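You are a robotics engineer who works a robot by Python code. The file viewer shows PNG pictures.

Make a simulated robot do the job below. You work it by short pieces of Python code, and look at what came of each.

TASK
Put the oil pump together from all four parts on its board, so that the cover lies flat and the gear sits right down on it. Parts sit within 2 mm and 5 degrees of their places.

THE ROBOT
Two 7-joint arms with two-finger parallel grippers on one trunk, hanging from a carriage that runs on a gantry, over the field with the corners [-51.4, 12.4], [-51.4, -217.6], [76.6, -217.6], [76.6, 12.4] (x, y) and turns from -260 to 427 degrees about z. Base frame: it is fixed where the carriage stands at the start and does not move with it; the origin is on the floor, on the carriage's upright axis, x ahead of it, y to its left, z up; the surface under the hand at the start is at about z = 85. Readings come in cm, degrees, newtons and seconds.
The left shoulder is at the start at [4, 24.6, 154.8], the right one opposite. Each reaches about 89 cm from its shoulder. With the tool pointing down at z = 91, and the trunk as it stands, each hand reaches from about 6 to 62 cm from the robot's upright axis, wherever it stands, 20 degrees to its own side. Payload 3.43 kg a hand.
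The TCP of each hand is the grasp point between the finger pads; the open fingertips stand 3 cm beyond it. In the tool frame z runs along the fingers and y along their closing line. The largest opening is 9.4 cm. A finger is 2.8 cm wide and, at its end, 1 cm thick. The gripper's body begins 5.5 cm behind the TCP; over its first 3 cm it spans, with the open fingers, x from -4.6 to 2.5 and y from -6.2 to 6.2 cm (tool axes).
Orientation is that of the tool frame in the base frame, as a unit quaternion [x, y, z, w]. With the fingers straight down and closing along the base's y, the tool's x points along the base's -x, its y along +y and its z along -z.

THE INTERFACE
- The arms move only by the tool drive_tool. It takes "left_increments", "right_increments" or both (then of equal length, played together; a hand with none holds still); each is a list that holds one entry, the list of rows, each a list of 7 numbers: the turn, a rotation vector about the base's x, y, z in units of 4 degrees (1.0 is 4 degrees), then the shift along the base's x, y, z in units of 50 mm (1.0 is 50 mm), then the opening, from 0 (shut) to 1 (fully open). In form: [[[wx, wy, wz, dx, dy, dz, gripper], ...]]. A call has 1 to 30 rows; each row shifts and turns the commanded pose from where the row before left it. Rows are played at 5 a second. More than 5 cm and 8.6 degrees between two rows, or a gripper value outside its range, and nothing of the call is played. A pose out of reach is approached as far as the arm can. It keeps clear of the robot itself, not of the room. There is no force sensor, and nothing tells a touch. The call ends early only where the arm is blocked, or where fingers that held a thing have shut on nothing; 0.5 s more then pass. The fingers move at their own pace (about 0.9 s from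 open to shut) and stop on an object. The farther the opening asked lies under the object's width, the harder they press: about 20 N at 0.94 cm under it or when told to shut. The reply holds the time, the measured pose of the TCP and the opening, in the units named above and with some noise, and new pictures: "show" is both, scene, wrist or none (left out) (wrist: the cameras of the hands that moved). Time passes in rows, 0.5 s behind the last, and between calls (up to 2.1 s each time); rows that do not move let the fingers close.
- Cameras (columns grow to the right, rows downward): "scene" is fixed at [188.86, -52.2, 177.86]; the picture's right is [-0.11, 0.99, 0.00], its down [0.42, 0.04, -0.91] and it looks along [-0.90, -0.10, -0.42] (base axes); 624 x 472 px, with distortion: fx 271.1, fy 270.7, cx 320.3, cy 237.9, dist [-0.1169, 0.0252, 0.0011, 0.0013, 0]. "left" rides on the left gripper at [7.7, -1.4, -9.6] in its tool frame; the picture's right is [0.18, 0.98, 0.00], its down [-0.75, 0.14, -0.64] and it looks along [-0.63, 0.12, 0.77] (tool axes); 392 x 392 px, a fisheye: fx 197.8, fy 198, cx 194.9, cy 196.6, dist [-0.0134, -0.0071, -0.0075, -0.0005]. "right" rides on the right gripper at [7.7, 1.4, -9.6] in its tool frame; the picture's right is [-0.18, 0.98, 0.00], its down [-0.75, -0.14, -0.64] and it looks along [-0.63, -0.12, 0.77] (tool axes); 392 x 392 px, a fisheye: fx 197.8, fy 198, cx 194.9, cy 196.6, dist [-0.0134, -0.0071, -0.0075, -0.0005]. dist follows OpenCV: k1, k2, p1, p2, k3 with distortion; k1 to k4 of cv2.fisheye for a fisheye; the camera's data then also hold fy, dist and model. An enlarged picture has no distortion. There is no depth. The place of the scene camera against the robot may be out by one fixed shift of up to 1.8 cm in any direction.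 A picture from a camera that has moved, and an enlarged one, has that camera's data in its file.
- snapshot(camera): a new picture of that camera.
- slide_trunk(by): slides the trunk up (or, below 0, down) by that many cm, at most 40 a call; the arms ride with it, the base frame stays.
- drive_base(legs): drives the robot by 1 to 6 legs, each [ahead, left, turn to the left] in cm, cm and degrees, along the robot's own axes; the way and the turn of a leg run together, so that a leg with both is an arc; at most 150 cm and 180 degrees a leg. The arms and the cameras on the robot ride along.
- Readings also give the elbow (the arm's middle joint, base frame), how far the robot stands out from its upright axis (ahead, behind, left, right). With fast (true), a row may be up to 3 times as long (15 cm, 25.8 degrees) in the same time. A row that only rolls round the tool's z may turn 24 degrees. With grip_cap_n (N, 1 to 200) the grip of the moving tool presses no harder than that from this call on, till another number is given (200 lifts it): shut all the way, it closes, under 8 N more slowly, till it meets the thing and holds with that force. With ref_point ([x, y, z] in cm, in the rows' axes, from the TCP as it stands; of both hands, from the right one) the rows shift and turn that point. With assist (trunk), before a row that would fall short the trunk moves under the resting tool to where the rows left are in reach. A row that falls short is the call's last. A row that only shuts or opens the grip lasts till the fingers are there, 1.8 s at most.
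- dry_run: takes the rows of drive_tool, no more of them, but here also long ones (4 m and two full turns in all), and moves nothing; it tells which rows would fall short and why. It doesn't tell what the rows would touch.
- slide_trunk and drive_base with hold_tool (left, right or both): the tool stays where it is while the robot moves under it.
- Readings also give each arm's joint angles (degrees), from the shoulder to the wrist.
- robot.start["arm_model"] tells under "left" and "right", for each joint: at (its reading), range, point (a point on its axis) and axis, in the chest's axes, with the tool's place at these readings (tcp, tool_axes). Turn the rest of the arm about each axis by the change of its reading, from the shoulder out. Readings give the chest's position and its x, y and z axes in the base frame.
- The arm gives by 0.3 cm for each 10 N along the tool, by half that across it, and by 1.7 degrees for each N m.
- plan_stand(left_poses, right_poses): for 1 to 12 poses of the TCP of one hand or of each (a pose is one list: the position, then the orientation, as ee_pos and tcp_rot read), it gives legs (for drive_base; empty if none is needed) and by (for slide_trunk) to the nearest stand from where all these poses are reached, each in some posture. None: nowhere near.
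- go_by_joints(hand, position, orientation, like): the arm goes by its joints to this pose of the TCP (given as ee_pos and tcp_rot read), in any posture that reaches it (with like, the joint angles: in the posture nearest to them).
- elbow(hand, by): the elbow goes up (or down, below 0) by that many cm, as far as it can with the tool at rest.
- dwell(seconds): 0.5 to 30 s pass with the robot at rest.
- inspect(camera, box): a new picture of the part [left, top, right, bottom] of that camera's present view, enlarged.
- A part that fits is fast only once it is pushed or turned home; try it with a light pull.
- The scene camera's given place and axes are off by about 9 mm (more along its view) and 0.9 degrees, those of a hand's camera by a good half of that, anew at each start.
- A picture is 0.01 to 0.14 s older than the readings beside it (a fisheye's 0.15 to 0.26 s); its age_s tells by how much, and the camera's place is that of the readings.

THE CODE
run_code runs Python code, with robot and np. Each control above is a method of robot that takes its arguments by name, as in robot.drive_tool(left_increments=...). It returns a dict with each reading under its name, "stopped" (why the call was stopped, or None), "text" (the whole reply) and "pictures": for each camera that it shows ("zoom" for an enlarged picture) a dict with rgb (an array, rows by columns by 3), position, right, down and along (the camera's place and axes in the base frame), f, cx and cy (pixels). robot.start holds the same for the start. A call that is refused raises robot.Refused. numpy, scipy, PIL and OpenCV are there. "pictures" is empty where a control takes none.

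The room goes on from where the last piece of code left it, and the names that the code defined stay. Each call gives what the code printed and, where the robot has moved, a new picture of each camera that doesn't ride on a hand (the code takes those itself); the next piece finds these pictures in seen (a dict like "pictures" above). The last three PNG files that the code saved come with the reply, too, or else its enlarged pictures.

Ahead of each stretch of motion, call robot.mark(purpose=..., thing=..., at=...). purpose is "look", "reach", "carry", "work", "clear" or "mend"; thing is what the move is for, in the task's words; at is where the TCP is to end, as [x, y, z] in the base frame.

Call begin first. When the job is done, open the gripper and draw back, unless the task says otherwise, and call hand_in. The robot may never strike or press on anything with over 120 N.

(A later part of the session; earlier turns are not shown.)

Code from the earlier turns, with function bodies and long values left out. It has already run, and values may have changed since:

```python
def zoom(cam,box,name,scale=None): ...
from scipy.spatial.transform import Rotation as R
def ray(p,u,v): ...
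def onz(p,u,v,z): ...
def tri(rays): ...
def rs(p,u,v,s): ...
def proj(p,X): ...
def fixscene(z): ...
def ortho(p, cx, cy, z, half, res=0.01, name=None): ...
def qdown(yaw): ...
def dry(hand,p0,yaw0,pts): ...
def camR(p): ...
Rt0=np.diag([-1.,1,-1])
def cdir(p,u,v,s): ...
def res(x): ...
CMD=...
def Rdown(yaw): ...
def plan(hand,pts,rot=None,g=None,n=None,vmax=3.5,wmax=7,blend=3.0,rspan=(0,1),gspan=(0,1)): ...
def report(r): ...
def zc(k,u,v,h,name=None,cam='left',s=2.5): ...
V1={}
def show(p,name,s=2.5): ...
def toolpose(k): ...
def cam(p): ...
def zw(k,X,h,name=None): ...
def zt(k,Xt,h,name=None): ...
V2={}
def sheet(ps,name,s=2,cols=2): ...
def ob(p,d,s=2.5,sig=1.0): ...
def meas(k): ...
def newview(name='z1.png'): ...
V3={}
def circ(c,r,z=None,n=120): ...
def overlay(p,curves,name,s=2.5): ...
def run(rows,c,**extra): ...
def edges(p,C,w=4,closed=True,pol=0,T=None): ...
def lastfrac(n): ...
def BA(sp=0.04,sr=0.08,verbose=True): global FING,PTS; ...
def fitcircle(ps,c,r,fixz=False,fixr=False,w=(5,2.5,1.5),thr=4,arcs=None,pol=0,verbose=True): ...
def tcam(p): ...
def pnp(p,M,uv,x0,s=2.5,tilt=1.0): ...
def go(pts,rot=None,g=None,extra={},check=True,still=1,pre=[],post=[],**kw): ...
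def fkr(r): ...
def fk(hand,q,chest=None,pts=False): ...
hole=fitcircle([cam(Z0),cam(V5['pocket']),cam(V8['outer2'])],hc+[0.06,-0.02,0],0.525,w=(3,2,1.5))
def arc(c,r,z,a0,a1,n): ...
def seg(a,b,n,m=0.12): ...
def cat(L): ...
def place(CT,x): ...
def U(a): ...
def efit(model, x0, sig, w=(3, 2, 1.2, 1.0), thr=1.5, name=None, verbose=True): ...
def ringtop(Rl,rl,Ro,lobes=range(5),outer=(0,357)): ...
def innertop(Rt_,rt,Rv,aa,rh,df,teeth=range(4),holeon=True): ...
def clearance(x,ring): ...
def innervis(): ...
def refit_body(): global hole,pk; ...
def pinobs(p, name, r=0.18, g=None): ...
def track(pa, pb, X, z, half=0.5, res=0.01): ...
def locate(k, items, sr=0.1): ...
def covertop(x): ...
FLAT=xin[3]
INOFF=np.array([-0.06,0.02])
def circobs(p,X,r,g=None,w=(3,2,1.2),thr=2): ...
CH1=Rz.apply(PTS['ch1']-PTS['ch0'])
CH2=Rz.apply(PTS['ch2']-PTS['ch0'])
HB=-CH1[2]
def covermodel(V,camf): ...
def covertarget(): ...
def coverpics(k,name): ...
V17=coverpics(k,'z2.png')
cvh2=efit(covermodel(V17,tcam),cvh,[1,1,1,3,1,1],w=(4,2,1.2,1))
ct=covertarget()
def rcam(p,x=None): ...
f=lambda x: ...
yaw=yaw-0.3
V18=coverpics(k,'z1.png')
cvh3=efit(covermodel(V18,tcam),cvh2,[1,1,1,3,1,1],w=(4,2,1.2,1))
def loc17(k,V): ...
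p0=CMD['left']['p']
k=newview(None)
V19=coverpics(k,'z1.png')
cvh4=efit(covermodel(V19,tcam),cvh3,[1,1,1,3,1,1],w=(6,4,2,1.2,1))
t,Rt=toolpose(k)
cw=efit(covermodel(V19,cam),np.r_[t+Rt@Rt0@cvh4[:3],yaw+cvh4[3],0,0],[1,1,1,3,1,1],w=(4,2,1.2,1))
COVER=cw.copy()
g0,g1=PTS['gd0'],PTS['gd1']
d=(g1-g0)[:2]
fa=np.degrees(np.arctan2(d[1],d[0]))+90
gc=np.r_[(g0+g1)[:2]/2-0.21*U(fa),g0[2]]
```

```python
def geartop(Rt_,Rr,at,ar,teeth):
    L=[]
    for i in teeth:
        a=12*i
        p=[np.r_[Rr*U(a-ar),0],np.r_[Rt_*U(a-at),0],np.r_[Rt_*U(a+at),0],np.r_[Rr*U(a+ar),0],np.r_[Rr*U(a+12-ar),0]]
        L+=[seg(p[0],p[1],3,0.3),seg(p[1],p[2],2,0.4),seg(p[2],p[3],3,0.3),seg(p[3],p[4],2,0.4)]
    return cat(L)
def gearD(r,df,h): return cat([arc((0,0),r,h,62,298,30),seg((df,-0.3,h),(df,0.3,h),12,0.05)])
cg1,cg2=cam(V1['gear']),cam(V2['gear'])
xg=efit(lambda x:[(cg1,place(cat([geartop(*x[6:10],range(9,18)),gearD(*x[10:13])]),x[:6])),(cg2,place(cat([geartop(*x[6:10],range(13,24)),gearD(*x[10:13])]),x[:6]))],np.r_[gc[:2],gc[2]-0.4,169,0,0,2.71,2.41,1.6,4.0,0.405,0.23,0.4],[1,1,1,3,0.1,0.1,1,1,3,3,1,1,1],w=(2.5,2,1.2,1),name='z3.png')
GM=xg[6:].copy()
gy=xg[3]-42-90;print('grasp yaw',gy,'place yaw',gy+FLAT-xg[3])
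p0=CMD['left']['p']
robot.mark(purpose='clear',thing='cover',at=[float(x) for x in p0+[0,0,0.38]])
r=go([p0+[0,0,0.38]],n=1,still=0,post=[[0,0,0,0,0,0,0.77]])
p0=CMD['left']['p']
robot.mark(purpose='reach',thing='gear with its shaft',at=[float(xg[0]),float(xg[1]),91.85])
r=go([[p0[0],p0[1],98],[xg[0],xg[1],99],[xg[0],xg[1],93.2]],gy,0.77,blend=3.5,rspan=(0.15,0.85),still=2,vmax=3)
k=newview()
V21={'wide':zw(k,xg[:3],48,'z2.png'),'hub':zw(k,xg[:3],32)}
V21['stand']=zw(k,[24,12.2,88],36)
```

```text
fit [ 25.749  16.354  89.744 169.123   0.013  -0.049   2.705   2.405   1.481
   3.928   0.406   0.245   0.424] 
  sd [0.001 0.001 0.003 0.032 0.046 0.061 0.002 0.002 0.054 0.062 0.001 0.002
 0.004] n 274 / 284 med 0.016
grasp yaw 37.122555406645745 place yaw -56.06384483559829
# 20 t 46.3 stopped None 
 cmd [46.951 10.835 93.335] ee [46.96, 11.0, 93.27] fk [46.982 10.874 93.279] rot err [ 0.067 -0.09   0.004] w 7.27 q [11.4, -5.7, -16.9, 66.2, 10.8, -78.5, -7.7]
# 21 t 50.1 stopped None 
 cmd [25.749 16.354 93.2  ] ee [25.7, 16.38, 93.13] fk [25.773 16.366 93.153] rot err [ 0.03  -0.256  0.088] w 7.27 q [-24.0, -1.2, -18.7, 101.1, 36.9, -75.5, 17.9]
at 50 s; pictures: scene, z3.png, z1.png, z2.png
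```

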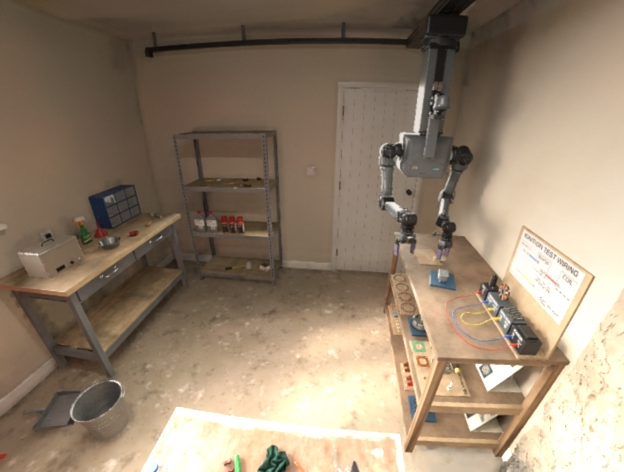

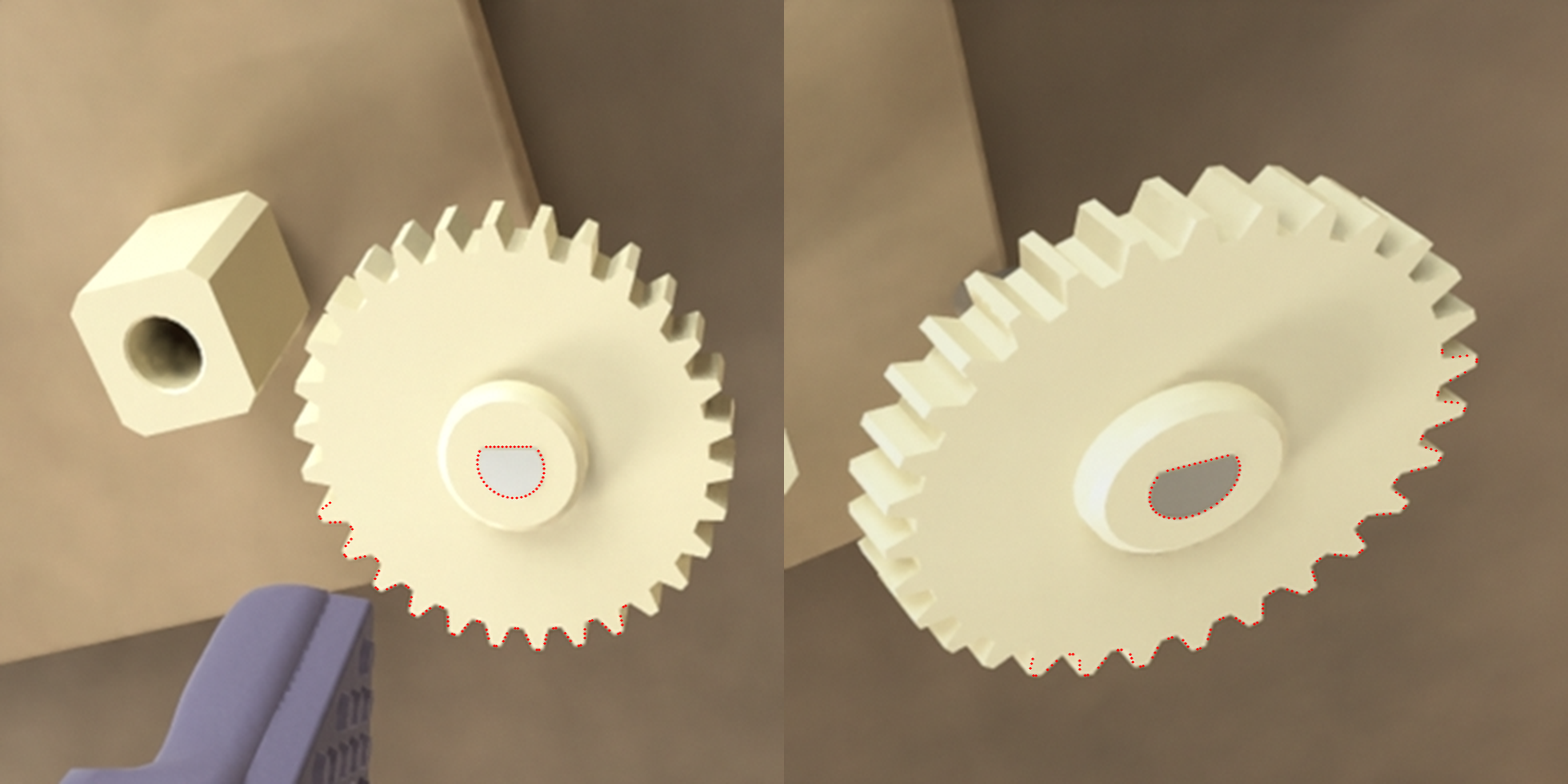

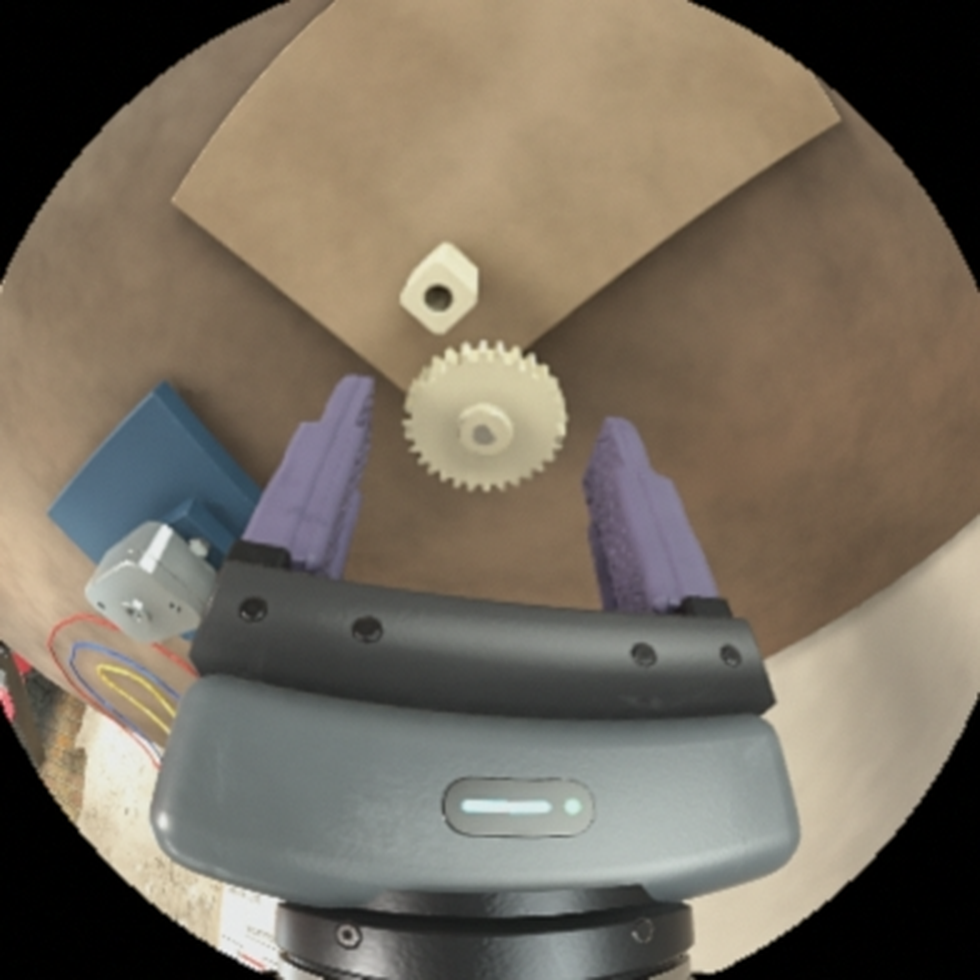

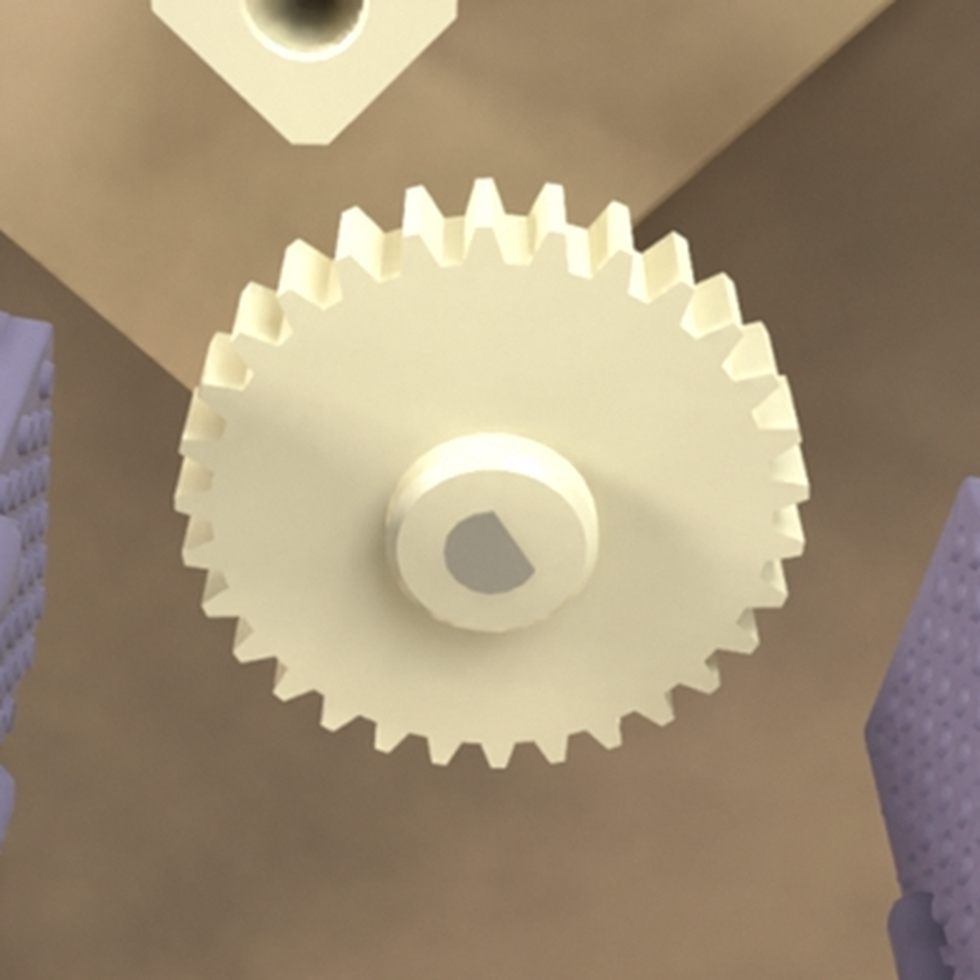

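```python
def gearmodel(V,camf,H=0.9):
    cw_=camf(V['wide']);ch=camf(V['hub'])
    far=geartop(*GM[:4],range(16,24));near=geartop(*GM[:4],range(2,8));near=(near[0]-[0,0,H],near[1])
    neartop=geartop(*GM[:4],range(0,10))
    D=gearD(*GM[4:7])
    return lambda x:[(cw_,place(cat([far,near,neartop]),x)),(ch,place(D,x))]
def gearinit(p,uvs,x0):
    M=np.array([np.r_[GM[0]*U(12*20),0],np.r_[GM[0]*U(60),0],[GM[5],0.324,GM[6]],[GM[5],-0.324,GM[6]],np.r_[GM[0]*U(12*16),0],np.r_[GM[0]*U(12*24),0]])
    x=pnp(tcam(p),M,uvs,x0,tilt=0.1);return np.r_[x[:3],x[5],x[3],x[4]]
x0=gearinit(V21['wide'],[(499,768),(486,228),(494,511),(535,572),(278,697),(713,690)],[0,0,-3.4,0,0,132])
gh=efit(lambda x:gearmodel(V21,tcam,x[6])(x[:6]),np.r_[x0,0.9],[1,1,1,3,1,1,1],w=(2,1.5,1.2,1),name='z1.png')
GH=gh[6]
t,Rt=toolpose(21);print(Rt0@Rt.T@(xg[:3]-t))
show(V21['stand'],'z2.png')
zoom('scene',[420,250,452,280],'z3.png',1.6)
```

```text
pnp [  0.053   0.013  -3.367   0.027  -0.003 131.635] rms 0.55
fit [  0.026   0.006  -3.339 131.861   0.244   0.063   0.927] 
  sd [0.004 0.001 0.007 0.022 0.065 0.055 0.004] n 266 / 282 med 0.102
[-0.04   0.013 -3.409]
at 50 s; pictures: z1.png, z2.png, z3.png
```

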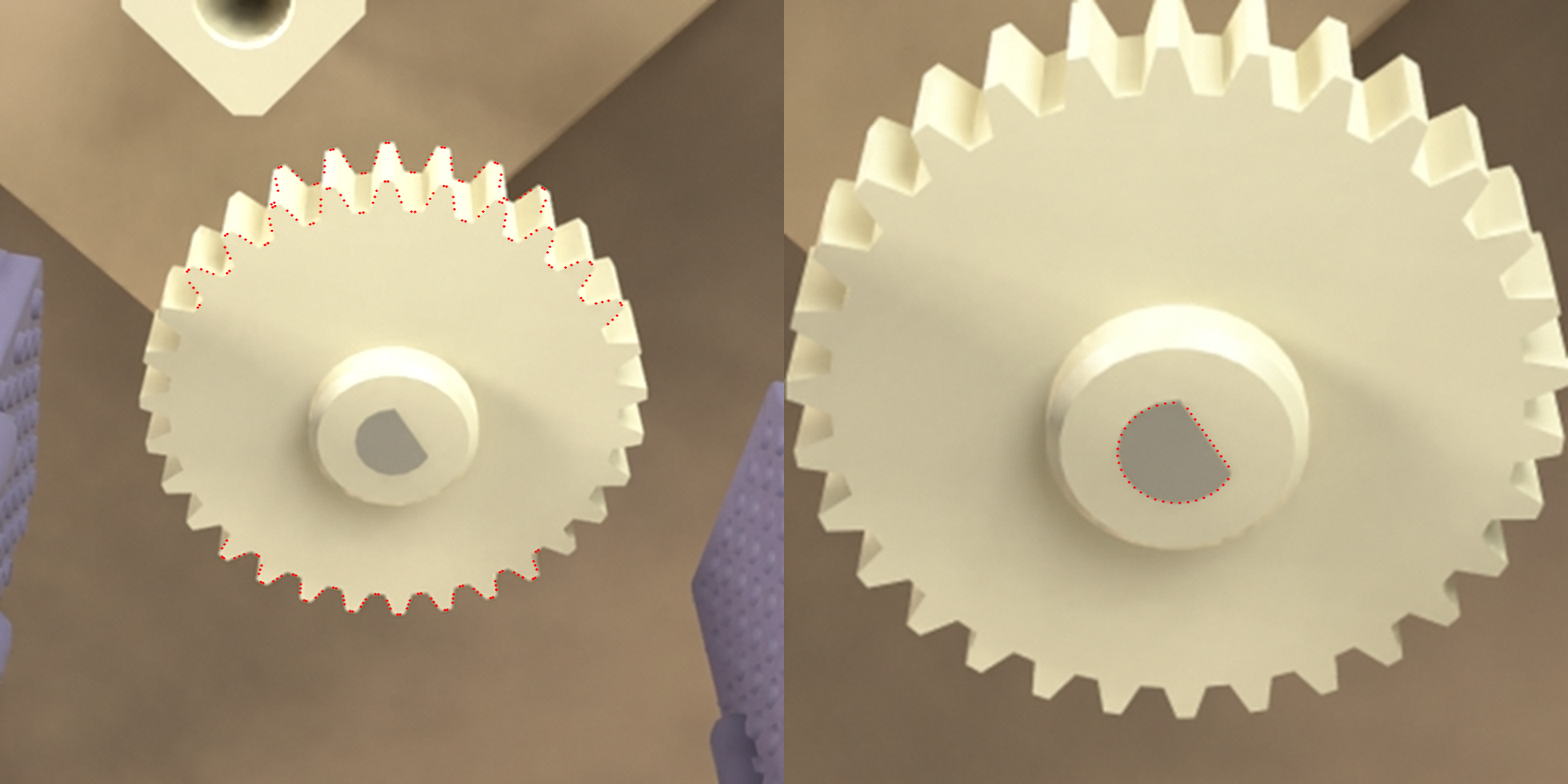

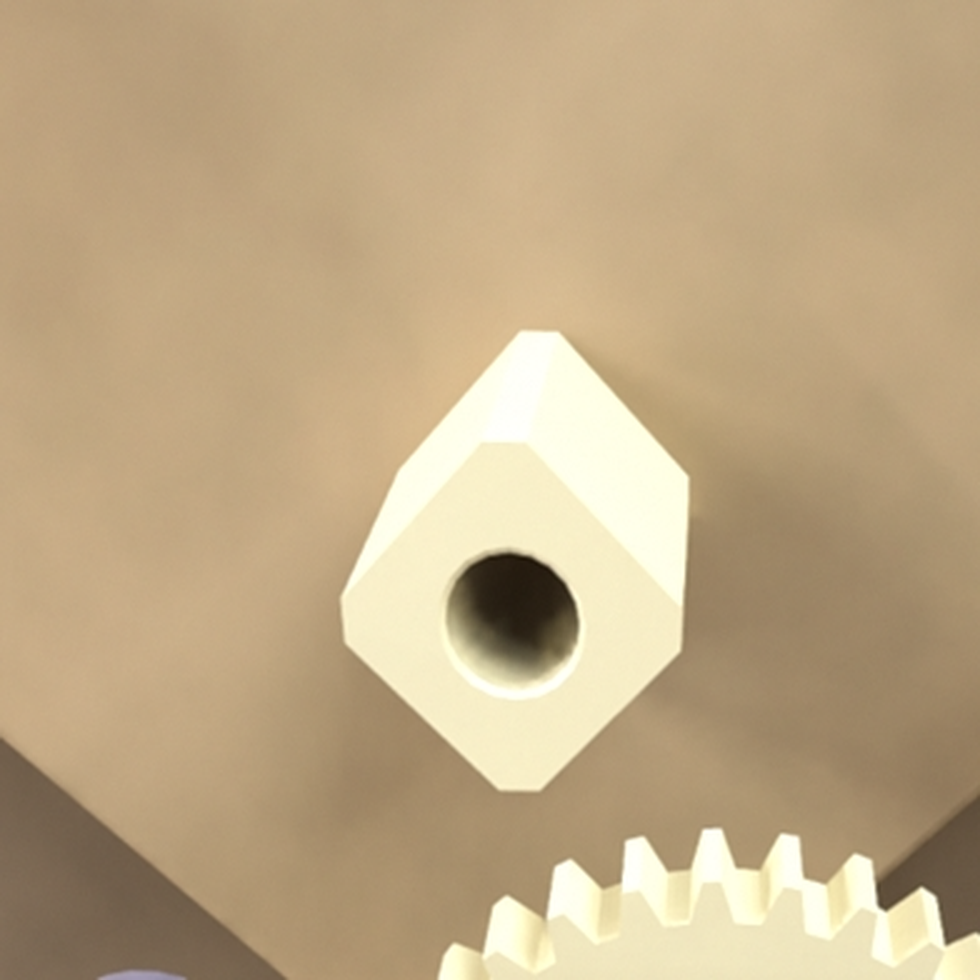

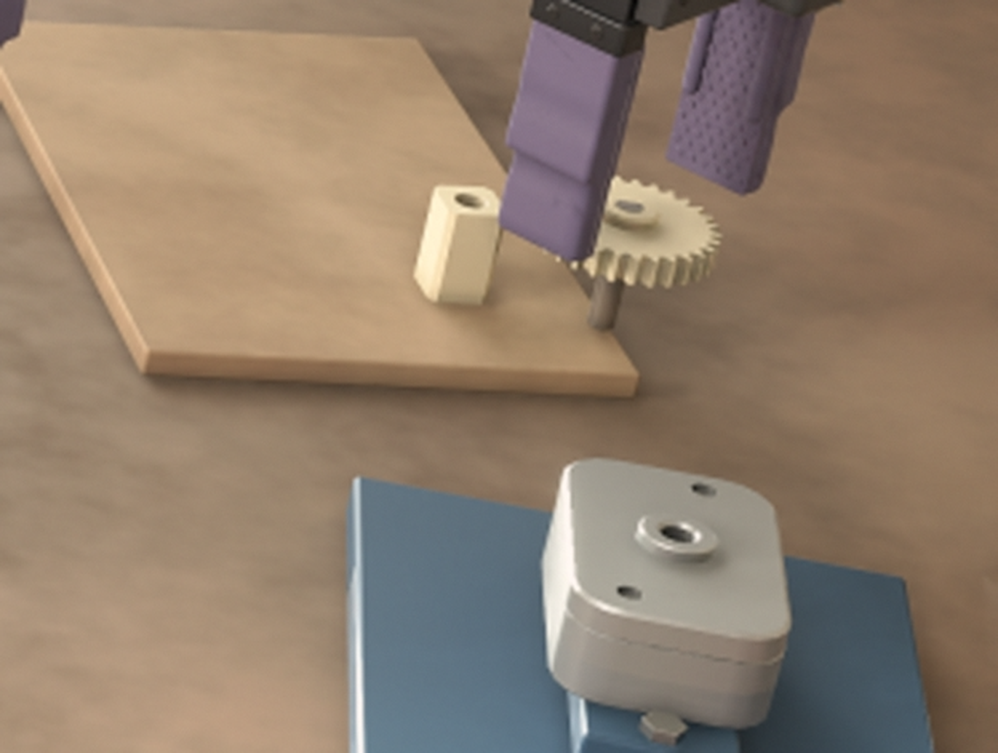

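```python
RV21=zc(21,340,160,24,cam='right')
p0=CMD['left']['p']
r=go([p0+[0,0,-1.35]],None,0.69,n=4,still=1)
k=newview(None)
def gearpics(k,name,z=2.05): return {'wide':zt(k,[0,0,z],50,name),'hub':zt(k,[0,0,z],32)}
V22=gearpics(k,'z1.png')
def gearfit(V,x0,name=None):
    # coarse start from the dark D on the hub, then edges
    c=tcam(V['hub']);best=None
    for dz in np.arange(-0.3,0.31,0.1):
        x=np.array(x0[:6]);x[2]+=dz
        x=efit(lambda y:[(c,place(gearD(*GM[4:7]),y))],x,[1,1,1e-3,1e-2,1e-2,1e-2],w=(9,6,3,1.5),thr=6,verbose=False)
        x=efit(gearmodel(V,tcam,GH),x,[1,1,1,3,2,2],w=(3,2,1.2,1),verbose=False)
        sc_=sum(edges(p,C,0.6,T=T)[2].sum() for p,(C,T) in gearmodel(V,tcam,GH)(x))
        if best is None or sc_>best[0]: best=(sc_,x)
    return efit(gearmodel(V,tcam,GH),best[1],[1,1,1,3,2,2],w=(1.2,1),name=name)
g22=gearfit(V22,gh[:6]+[0,0,1.3,0,0,0],'z2.png')
```

```text
# 22 t 51.2 stopped None 
 cmd [25.749 16.354 91.85 ] ee [25.56, 16.34, 91.74] fk [25.606 16.318 91.781] rot err [-0.027 -0.161  0.105] w 6.51 q [-24.1, -3.2, -16.5, 98.6, 34.6, -73.1, 17.7]
fit [  0.161   0.003  -2.276 131.834   0.154   0.05 ] 
  sd [0.003 0.001 0.005 0.021 0.059 0.046] n 264 / 282 med 0.101
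at 51 s; pictures: scene, z1.png, z2.png
```

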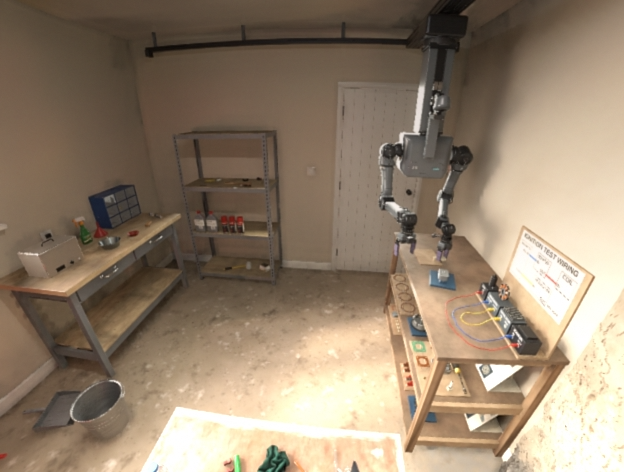

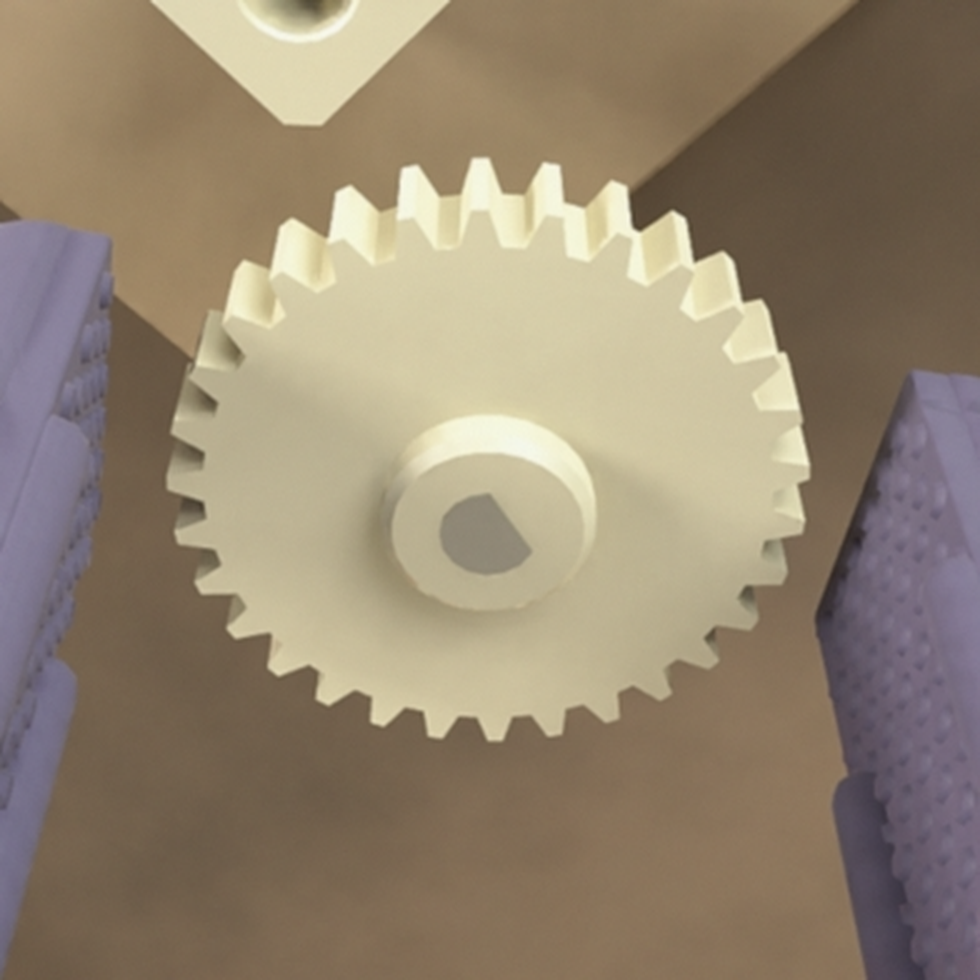

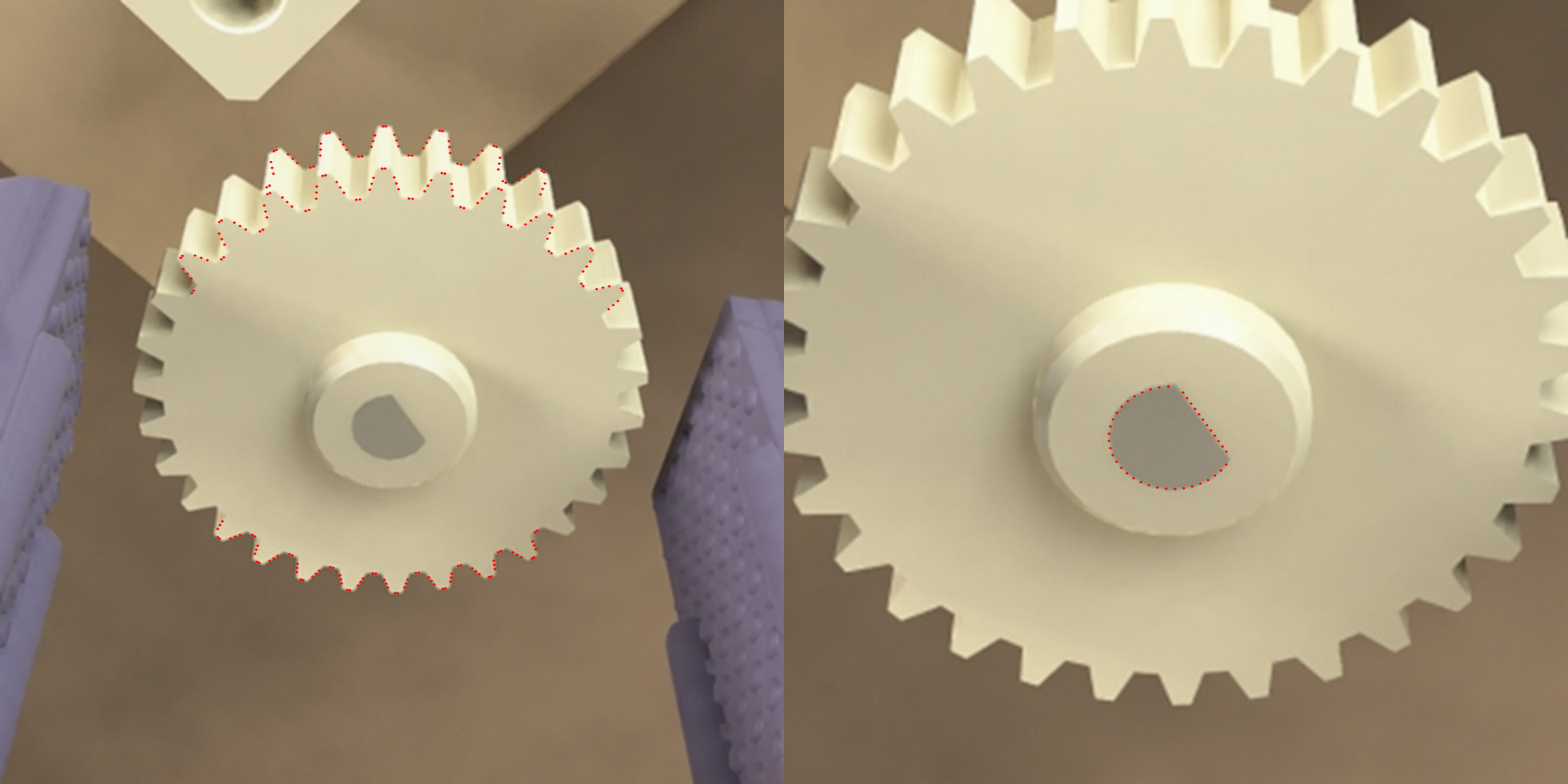

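```python
c=dict(CMD['left']);c['g']=0.0
r=run([[0,0,0,0,0,0,0.0]],c)
k=newview(None)
V23=gearpics(k,'z1.png')
g23=gearfit(V23,g22,'z2.png')
zoom('scene',[420,250,452,280],'z3.png',1.6)
```

```text
# 23 t 52.4 stopped None 
 cmd [25.749 16.354 91.85 ] ee [25.56, 16.34, 91.75] fk [25.606 16.318 91.781] rot err [-0.027 -0.161  0.105] w 5.13 q [-24.1, -3.2, -16.5, 98.6, 34.6, -73.1, 17.7]
fit [  0.094  -0.006  -2.033 131.981  -0.012   0.1  ] 
  sd [0.003 0.001 0.005 0.021 0.058 0.045] n 258 / 282 med 0.104
at 52 s; pictures: scene, z1.png, z2.png, z3.png
```

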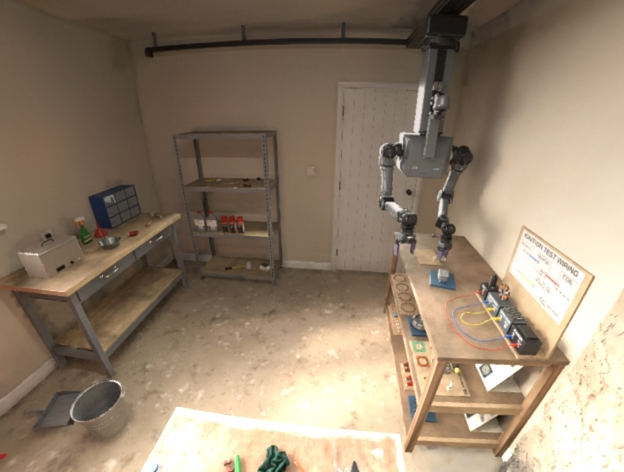

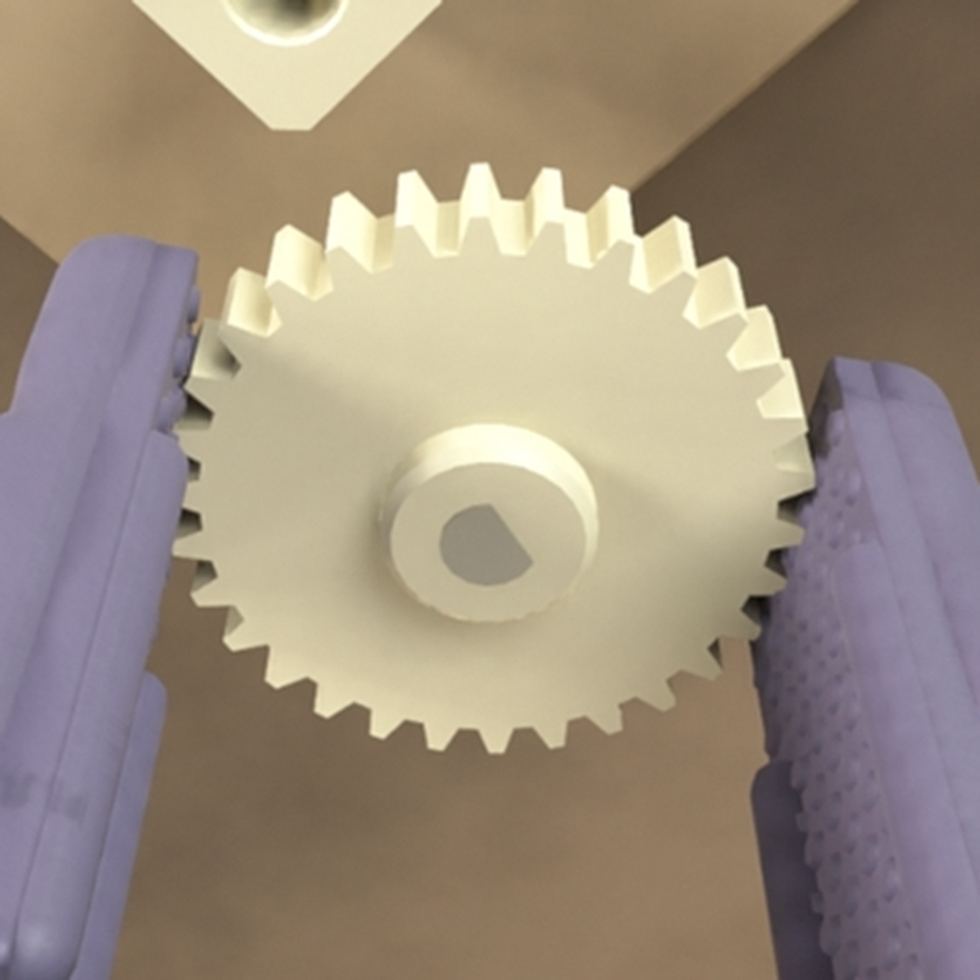

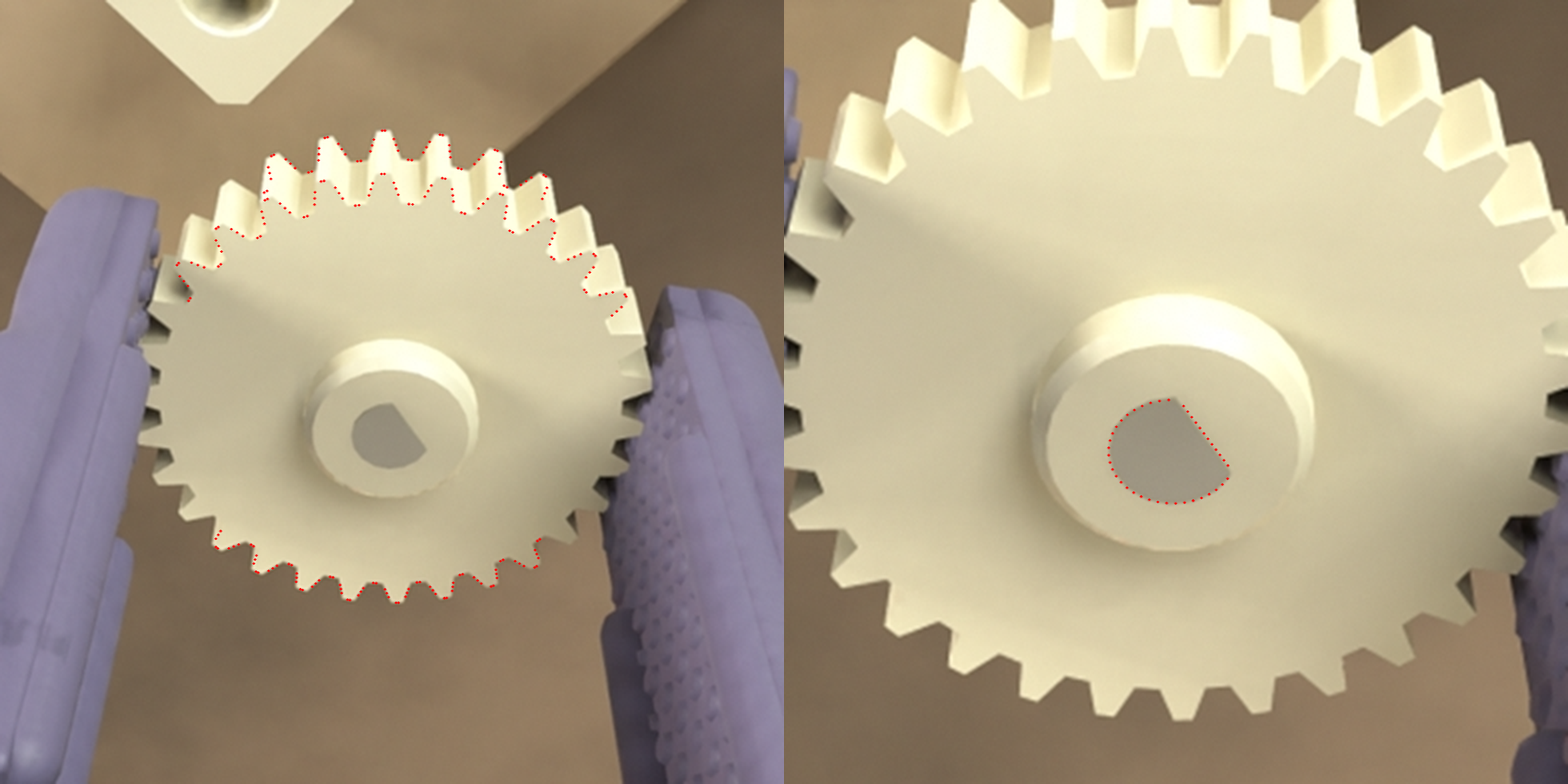

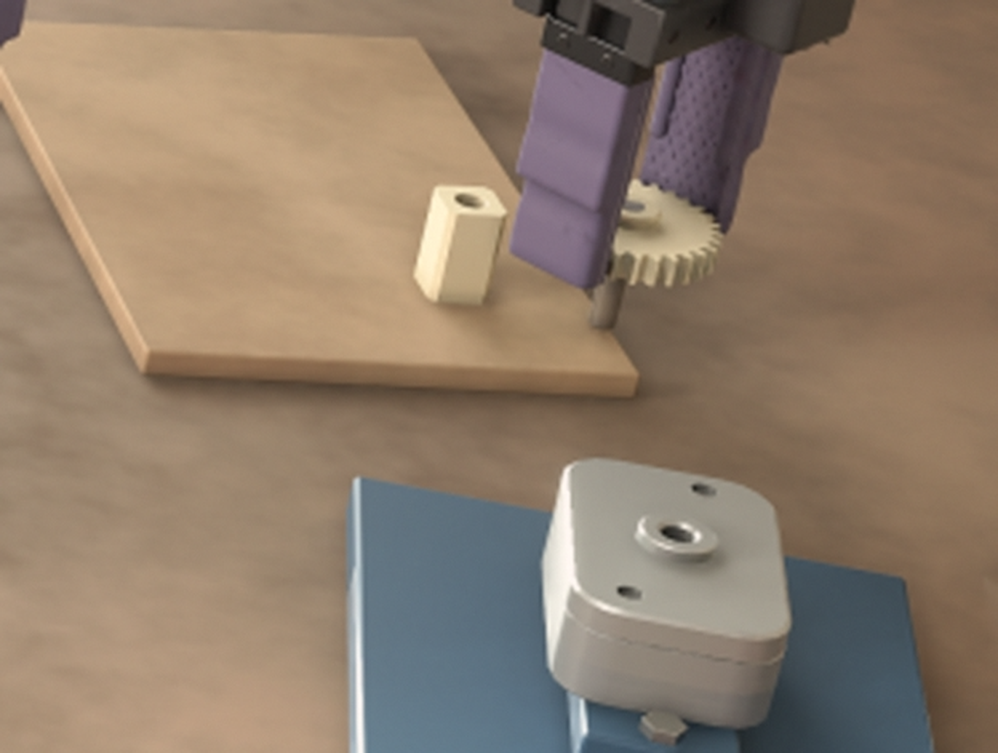

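```python
SL=xg[2]-PTS['sb0'][2];print(SL)
yaw=FLAT-g23[3]
boss=np.r_[COVER[:2],COVER[2]+HB]
aim=np.r_[(boss[:2]+hole[:2])/2+INOFF*0.3,boss[2]];print(boss,hole,aim)
tg=aim+[0,0,SL+0.6]-R.from_euler('z',yaw,degrees=True).apply(g23[:3]);print(tg,yaw)
p0=CMD['left']['p']
robot.mark(purpose='carry',thing='gear shaft through the cover and inner rotor',at=[float(tg[0]),float(tg[1]),float(tg[2]-3.6)])
r=go([[p0[0],p0[1],100],[tg[0],tg[1],101],tg],yaw,None,blend=4,rspan=(0.1,0.92),still=2,wmax=8)
k=newview()
V24=gearpics(k,None)
V24['blk']=zw(k,[42.5,12,89],36,'z2.png');V24['c2']=zw(k,PTS['c2'],22)
V24['cov']=zw(k,[44.5,11.8,91],40)
RV24=zc(k,342,166,26,'z3.png',cam='right')
g24=gearfit(V24,g23)
```

```text
3.910356863521642
[46.793 10.947 91.462] [46.783 10.979 89.14   0.528] [46.77  10.969 91.462]
[46.723 11.051 98.006] -56.044655492665086
# 24 t 57.3 stopped None 
 cmd [46.723 11.051 98.006] ee [46.75, 11.06, 97.84] fk [46.779 11.062 98.024] rot err [-0.106 -0.097  0.208] w 5.13 q [9.5, -2.9, -17.0, 77.2, -1.9, -87.0, -36.7]
fit [  0.095  -0.005  -2.033 131.95   -0.103   0.095] 
  sd [0.003 0.001 0.005 0.02  0.057 0.043] n 254 / 282 med 0.098
at 57 s; pictures: scene, z1.png, z2.png, z3.png
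```

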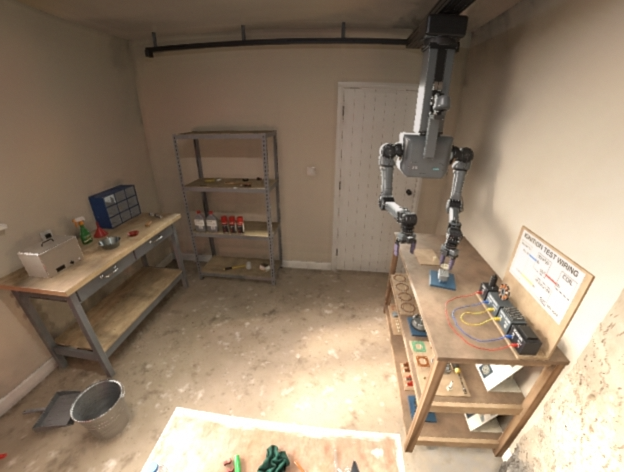

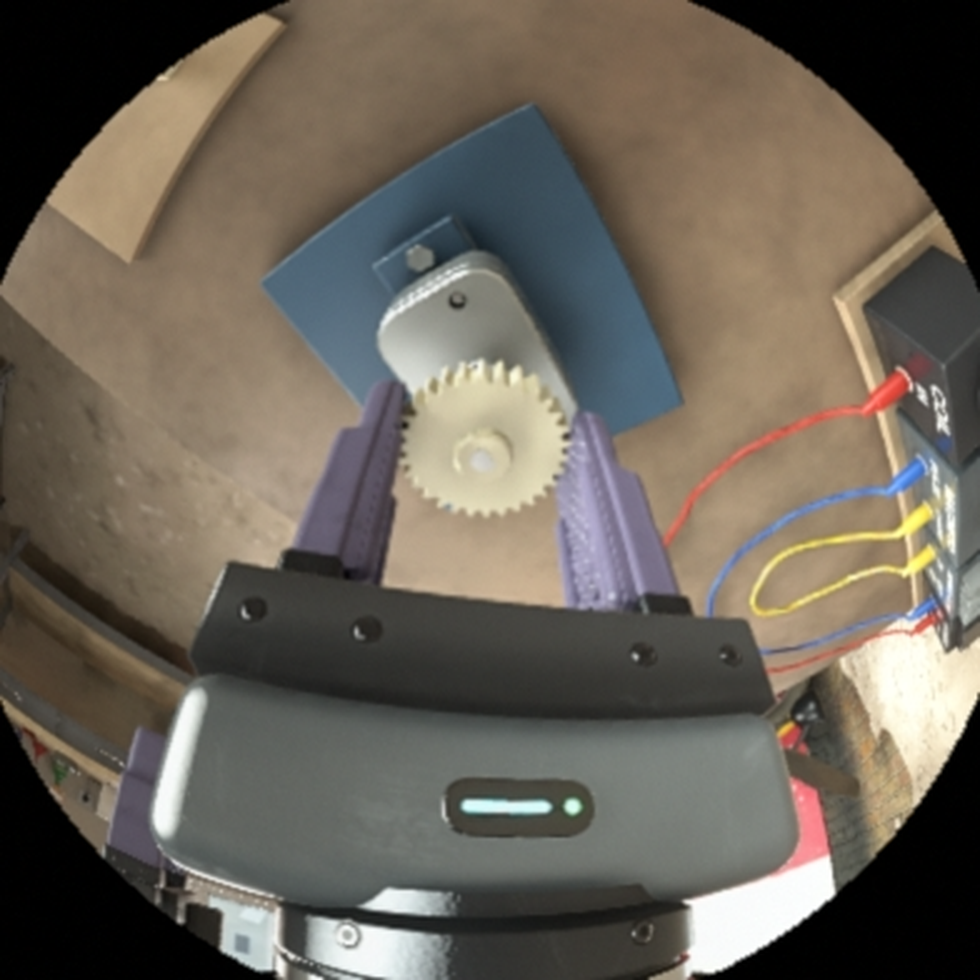

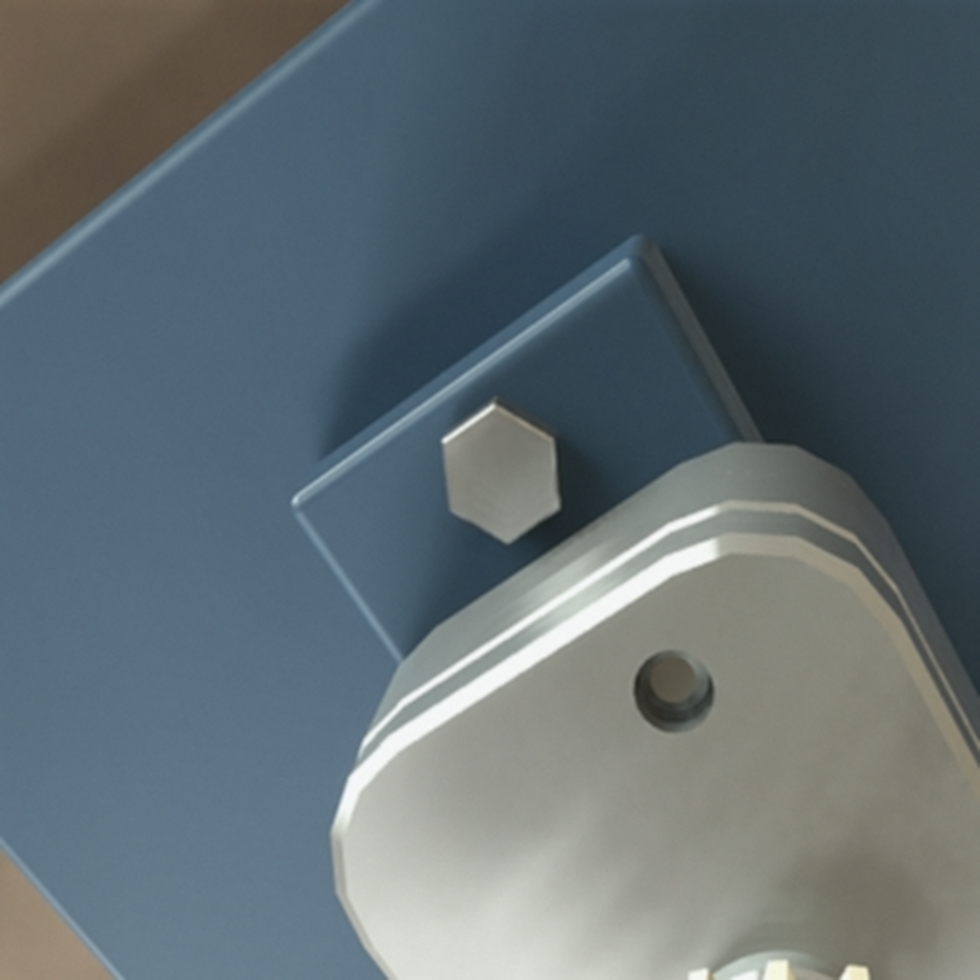

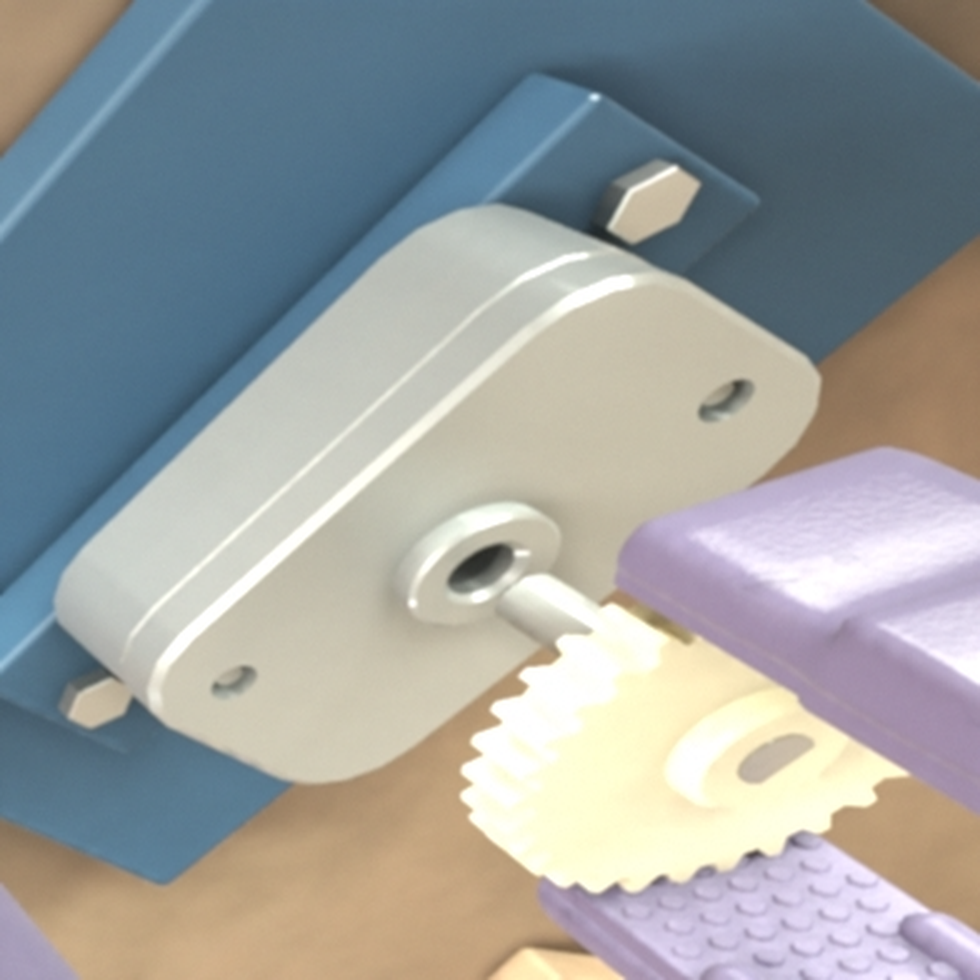

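```python
ob(V24['blk'],dict(bolt=(502,474),pin1=(673,681)))
ob(V24['blk'],dict(h3=(667,527),h4=(723,508),h5=(793,514),h6=(854,545)),sig=2)
uv,q=track(V17['c2'],V24['c2'],PTS['c2'],PTS['c2'][2],0.6);print(uv,q)
ob(V24['c2'],dict(c2=uv),sig=3)
old=hole.copy()
BA(sp=0.06);refit_body();sh=hole[:3]-old[:3];boss=boss+sh;aim=aim+sh;COVER[:3]+=sh
def gearworld(k,g):
    t,Rt=toolpose(k);Rh=Rt@Rt0
    P_=place((np.array([[0,0,0],[0,0,-SL],[1,0,0],[0,0,-GH]]),np.zeros((4,3))),g)[0]@Rh.T+t
    d=P_[2]-P_[0]
    print('top-aim',P_[0]-aim,'tip-aim',P_[1]-aim,'disc bottom above boss',(P_[3]-boss)[2].round(3),'flat',np.degrees(np.arctan2(d[1],d[0])).round(2))
    return P_
G=gearworld(24,g24)
h1w=place((np.array([CH1*[1,1,0],CH2*[1,1,0]]),np.zeros((2,3))),COVER[:4])[0]
overlay(rcam(RV24),[np.r_[circ(boss,0.555,n=40),circ(h1w[0],.335,n=30),circ(h1w[1],.335,n=30)],np.r_[circ(G[1]+[0,0,0.08],0.4,n=30),circ(G[0]+[0,0,GM[6]],0.405,n=30)],circ(G[0],2.705)],'z1.png')
overlay(cam(V24['cov']),[np.r_[circ(boss-[0,0,HB],1.0,n=60),circ(h1w[0],.335,n=30)]],'z2.png')
zoom('scene',[432,262,452,282],'z3.png',1.6)
```

```text
(np.float64(451.68678604395154), np.float64(599.8880840985428)) 0.8054805
cam [  8.581  -1.57  -10.396  -0.109   0.046  -0.031   1.383   0.085] 
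 sd [0.04  0.022 0.058 0.067 0.083 0.055 0.007 0.014]
[[ 0.    -0.021  0.001 -0.026  0.033  0.021 -0.045 -0.012 -0.   ]
 [ 1.    -0.034  0.048 -0.06   0.026 -0.023 -0.024  0.014 -0.044]
 [ 2.    -0.032 -0.039  0.002  0.007 -0.027  0.063  0.017 -0.268]
 [ 3.    -0.021 -0.046 -0.022  0.005  0.036 -0.014  0.    -0.351]
 [ 4.    -0.03   0.009 -0.09  -0.041  0.039 -0.017 -0.003 -0.   ]
 [ 5.    -0.044 -0.001  0.024 -0.006 -0.01   0.037  0.     0.314]
 [ 6.     0.073  0.02   0.089 -0.009 -0.014  0.039  0.    -0.   ]
 [ 7.    -0.024 -0.051  0.069 -0.002  0.001 -0.014 -0.    -0.   ]
 [ 8.    -0.049  0.031 -0.07   0.018  0.041 -0.032 -0.021  0.   ]
 [ 9.     0.09   0.111  0.096  0.005 -0.015  0.002 -0.009 -0.   ]
 [10.     0.034 -0.01   0.027 -0.008  0.005  0.017  0.001  0.   ]
 [11.    -0.016  0.001 -0.069  0.006  0.015 -0.024 -0.     0.   ]
 [12.     0.053 -0.024 -0.033 -0.002 -0.017  0.027  0.     0.   ]
 [15.     0.029 -0.064  0.053 -0.009 -0.014 -0.001  0.021 -0.   ]
 [17.     0.026 -0.016  0.027 -0.003 -0.007 -0.016  0.     0.   ]
 [24.    -0.008  0.051 -0.008  0.003  0.004  0.01   0.     0.   ]]
res rms 0.6881964113011618 [('f', 2.9), (('h3', 24), 2.6), (('h0', 5), 2.4), (('h4', 24), 2.3), (('h3', 5), 2.3), (('h4', 5), 1.7)]
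circle [46.54  11.036 90.159  2.177] n 275 med 0.2010147468362518
circle [46.774 10.972 89.157  0.528] n 351 med 0.1919092009389394
top-aim [0.061 0.065 4.504] tip-aim [0.058 0.06  0.594] disc bottom above boss 3.577 flat 76.12
at 57 s; pictures: z1.png, z2.png, z3.png
```

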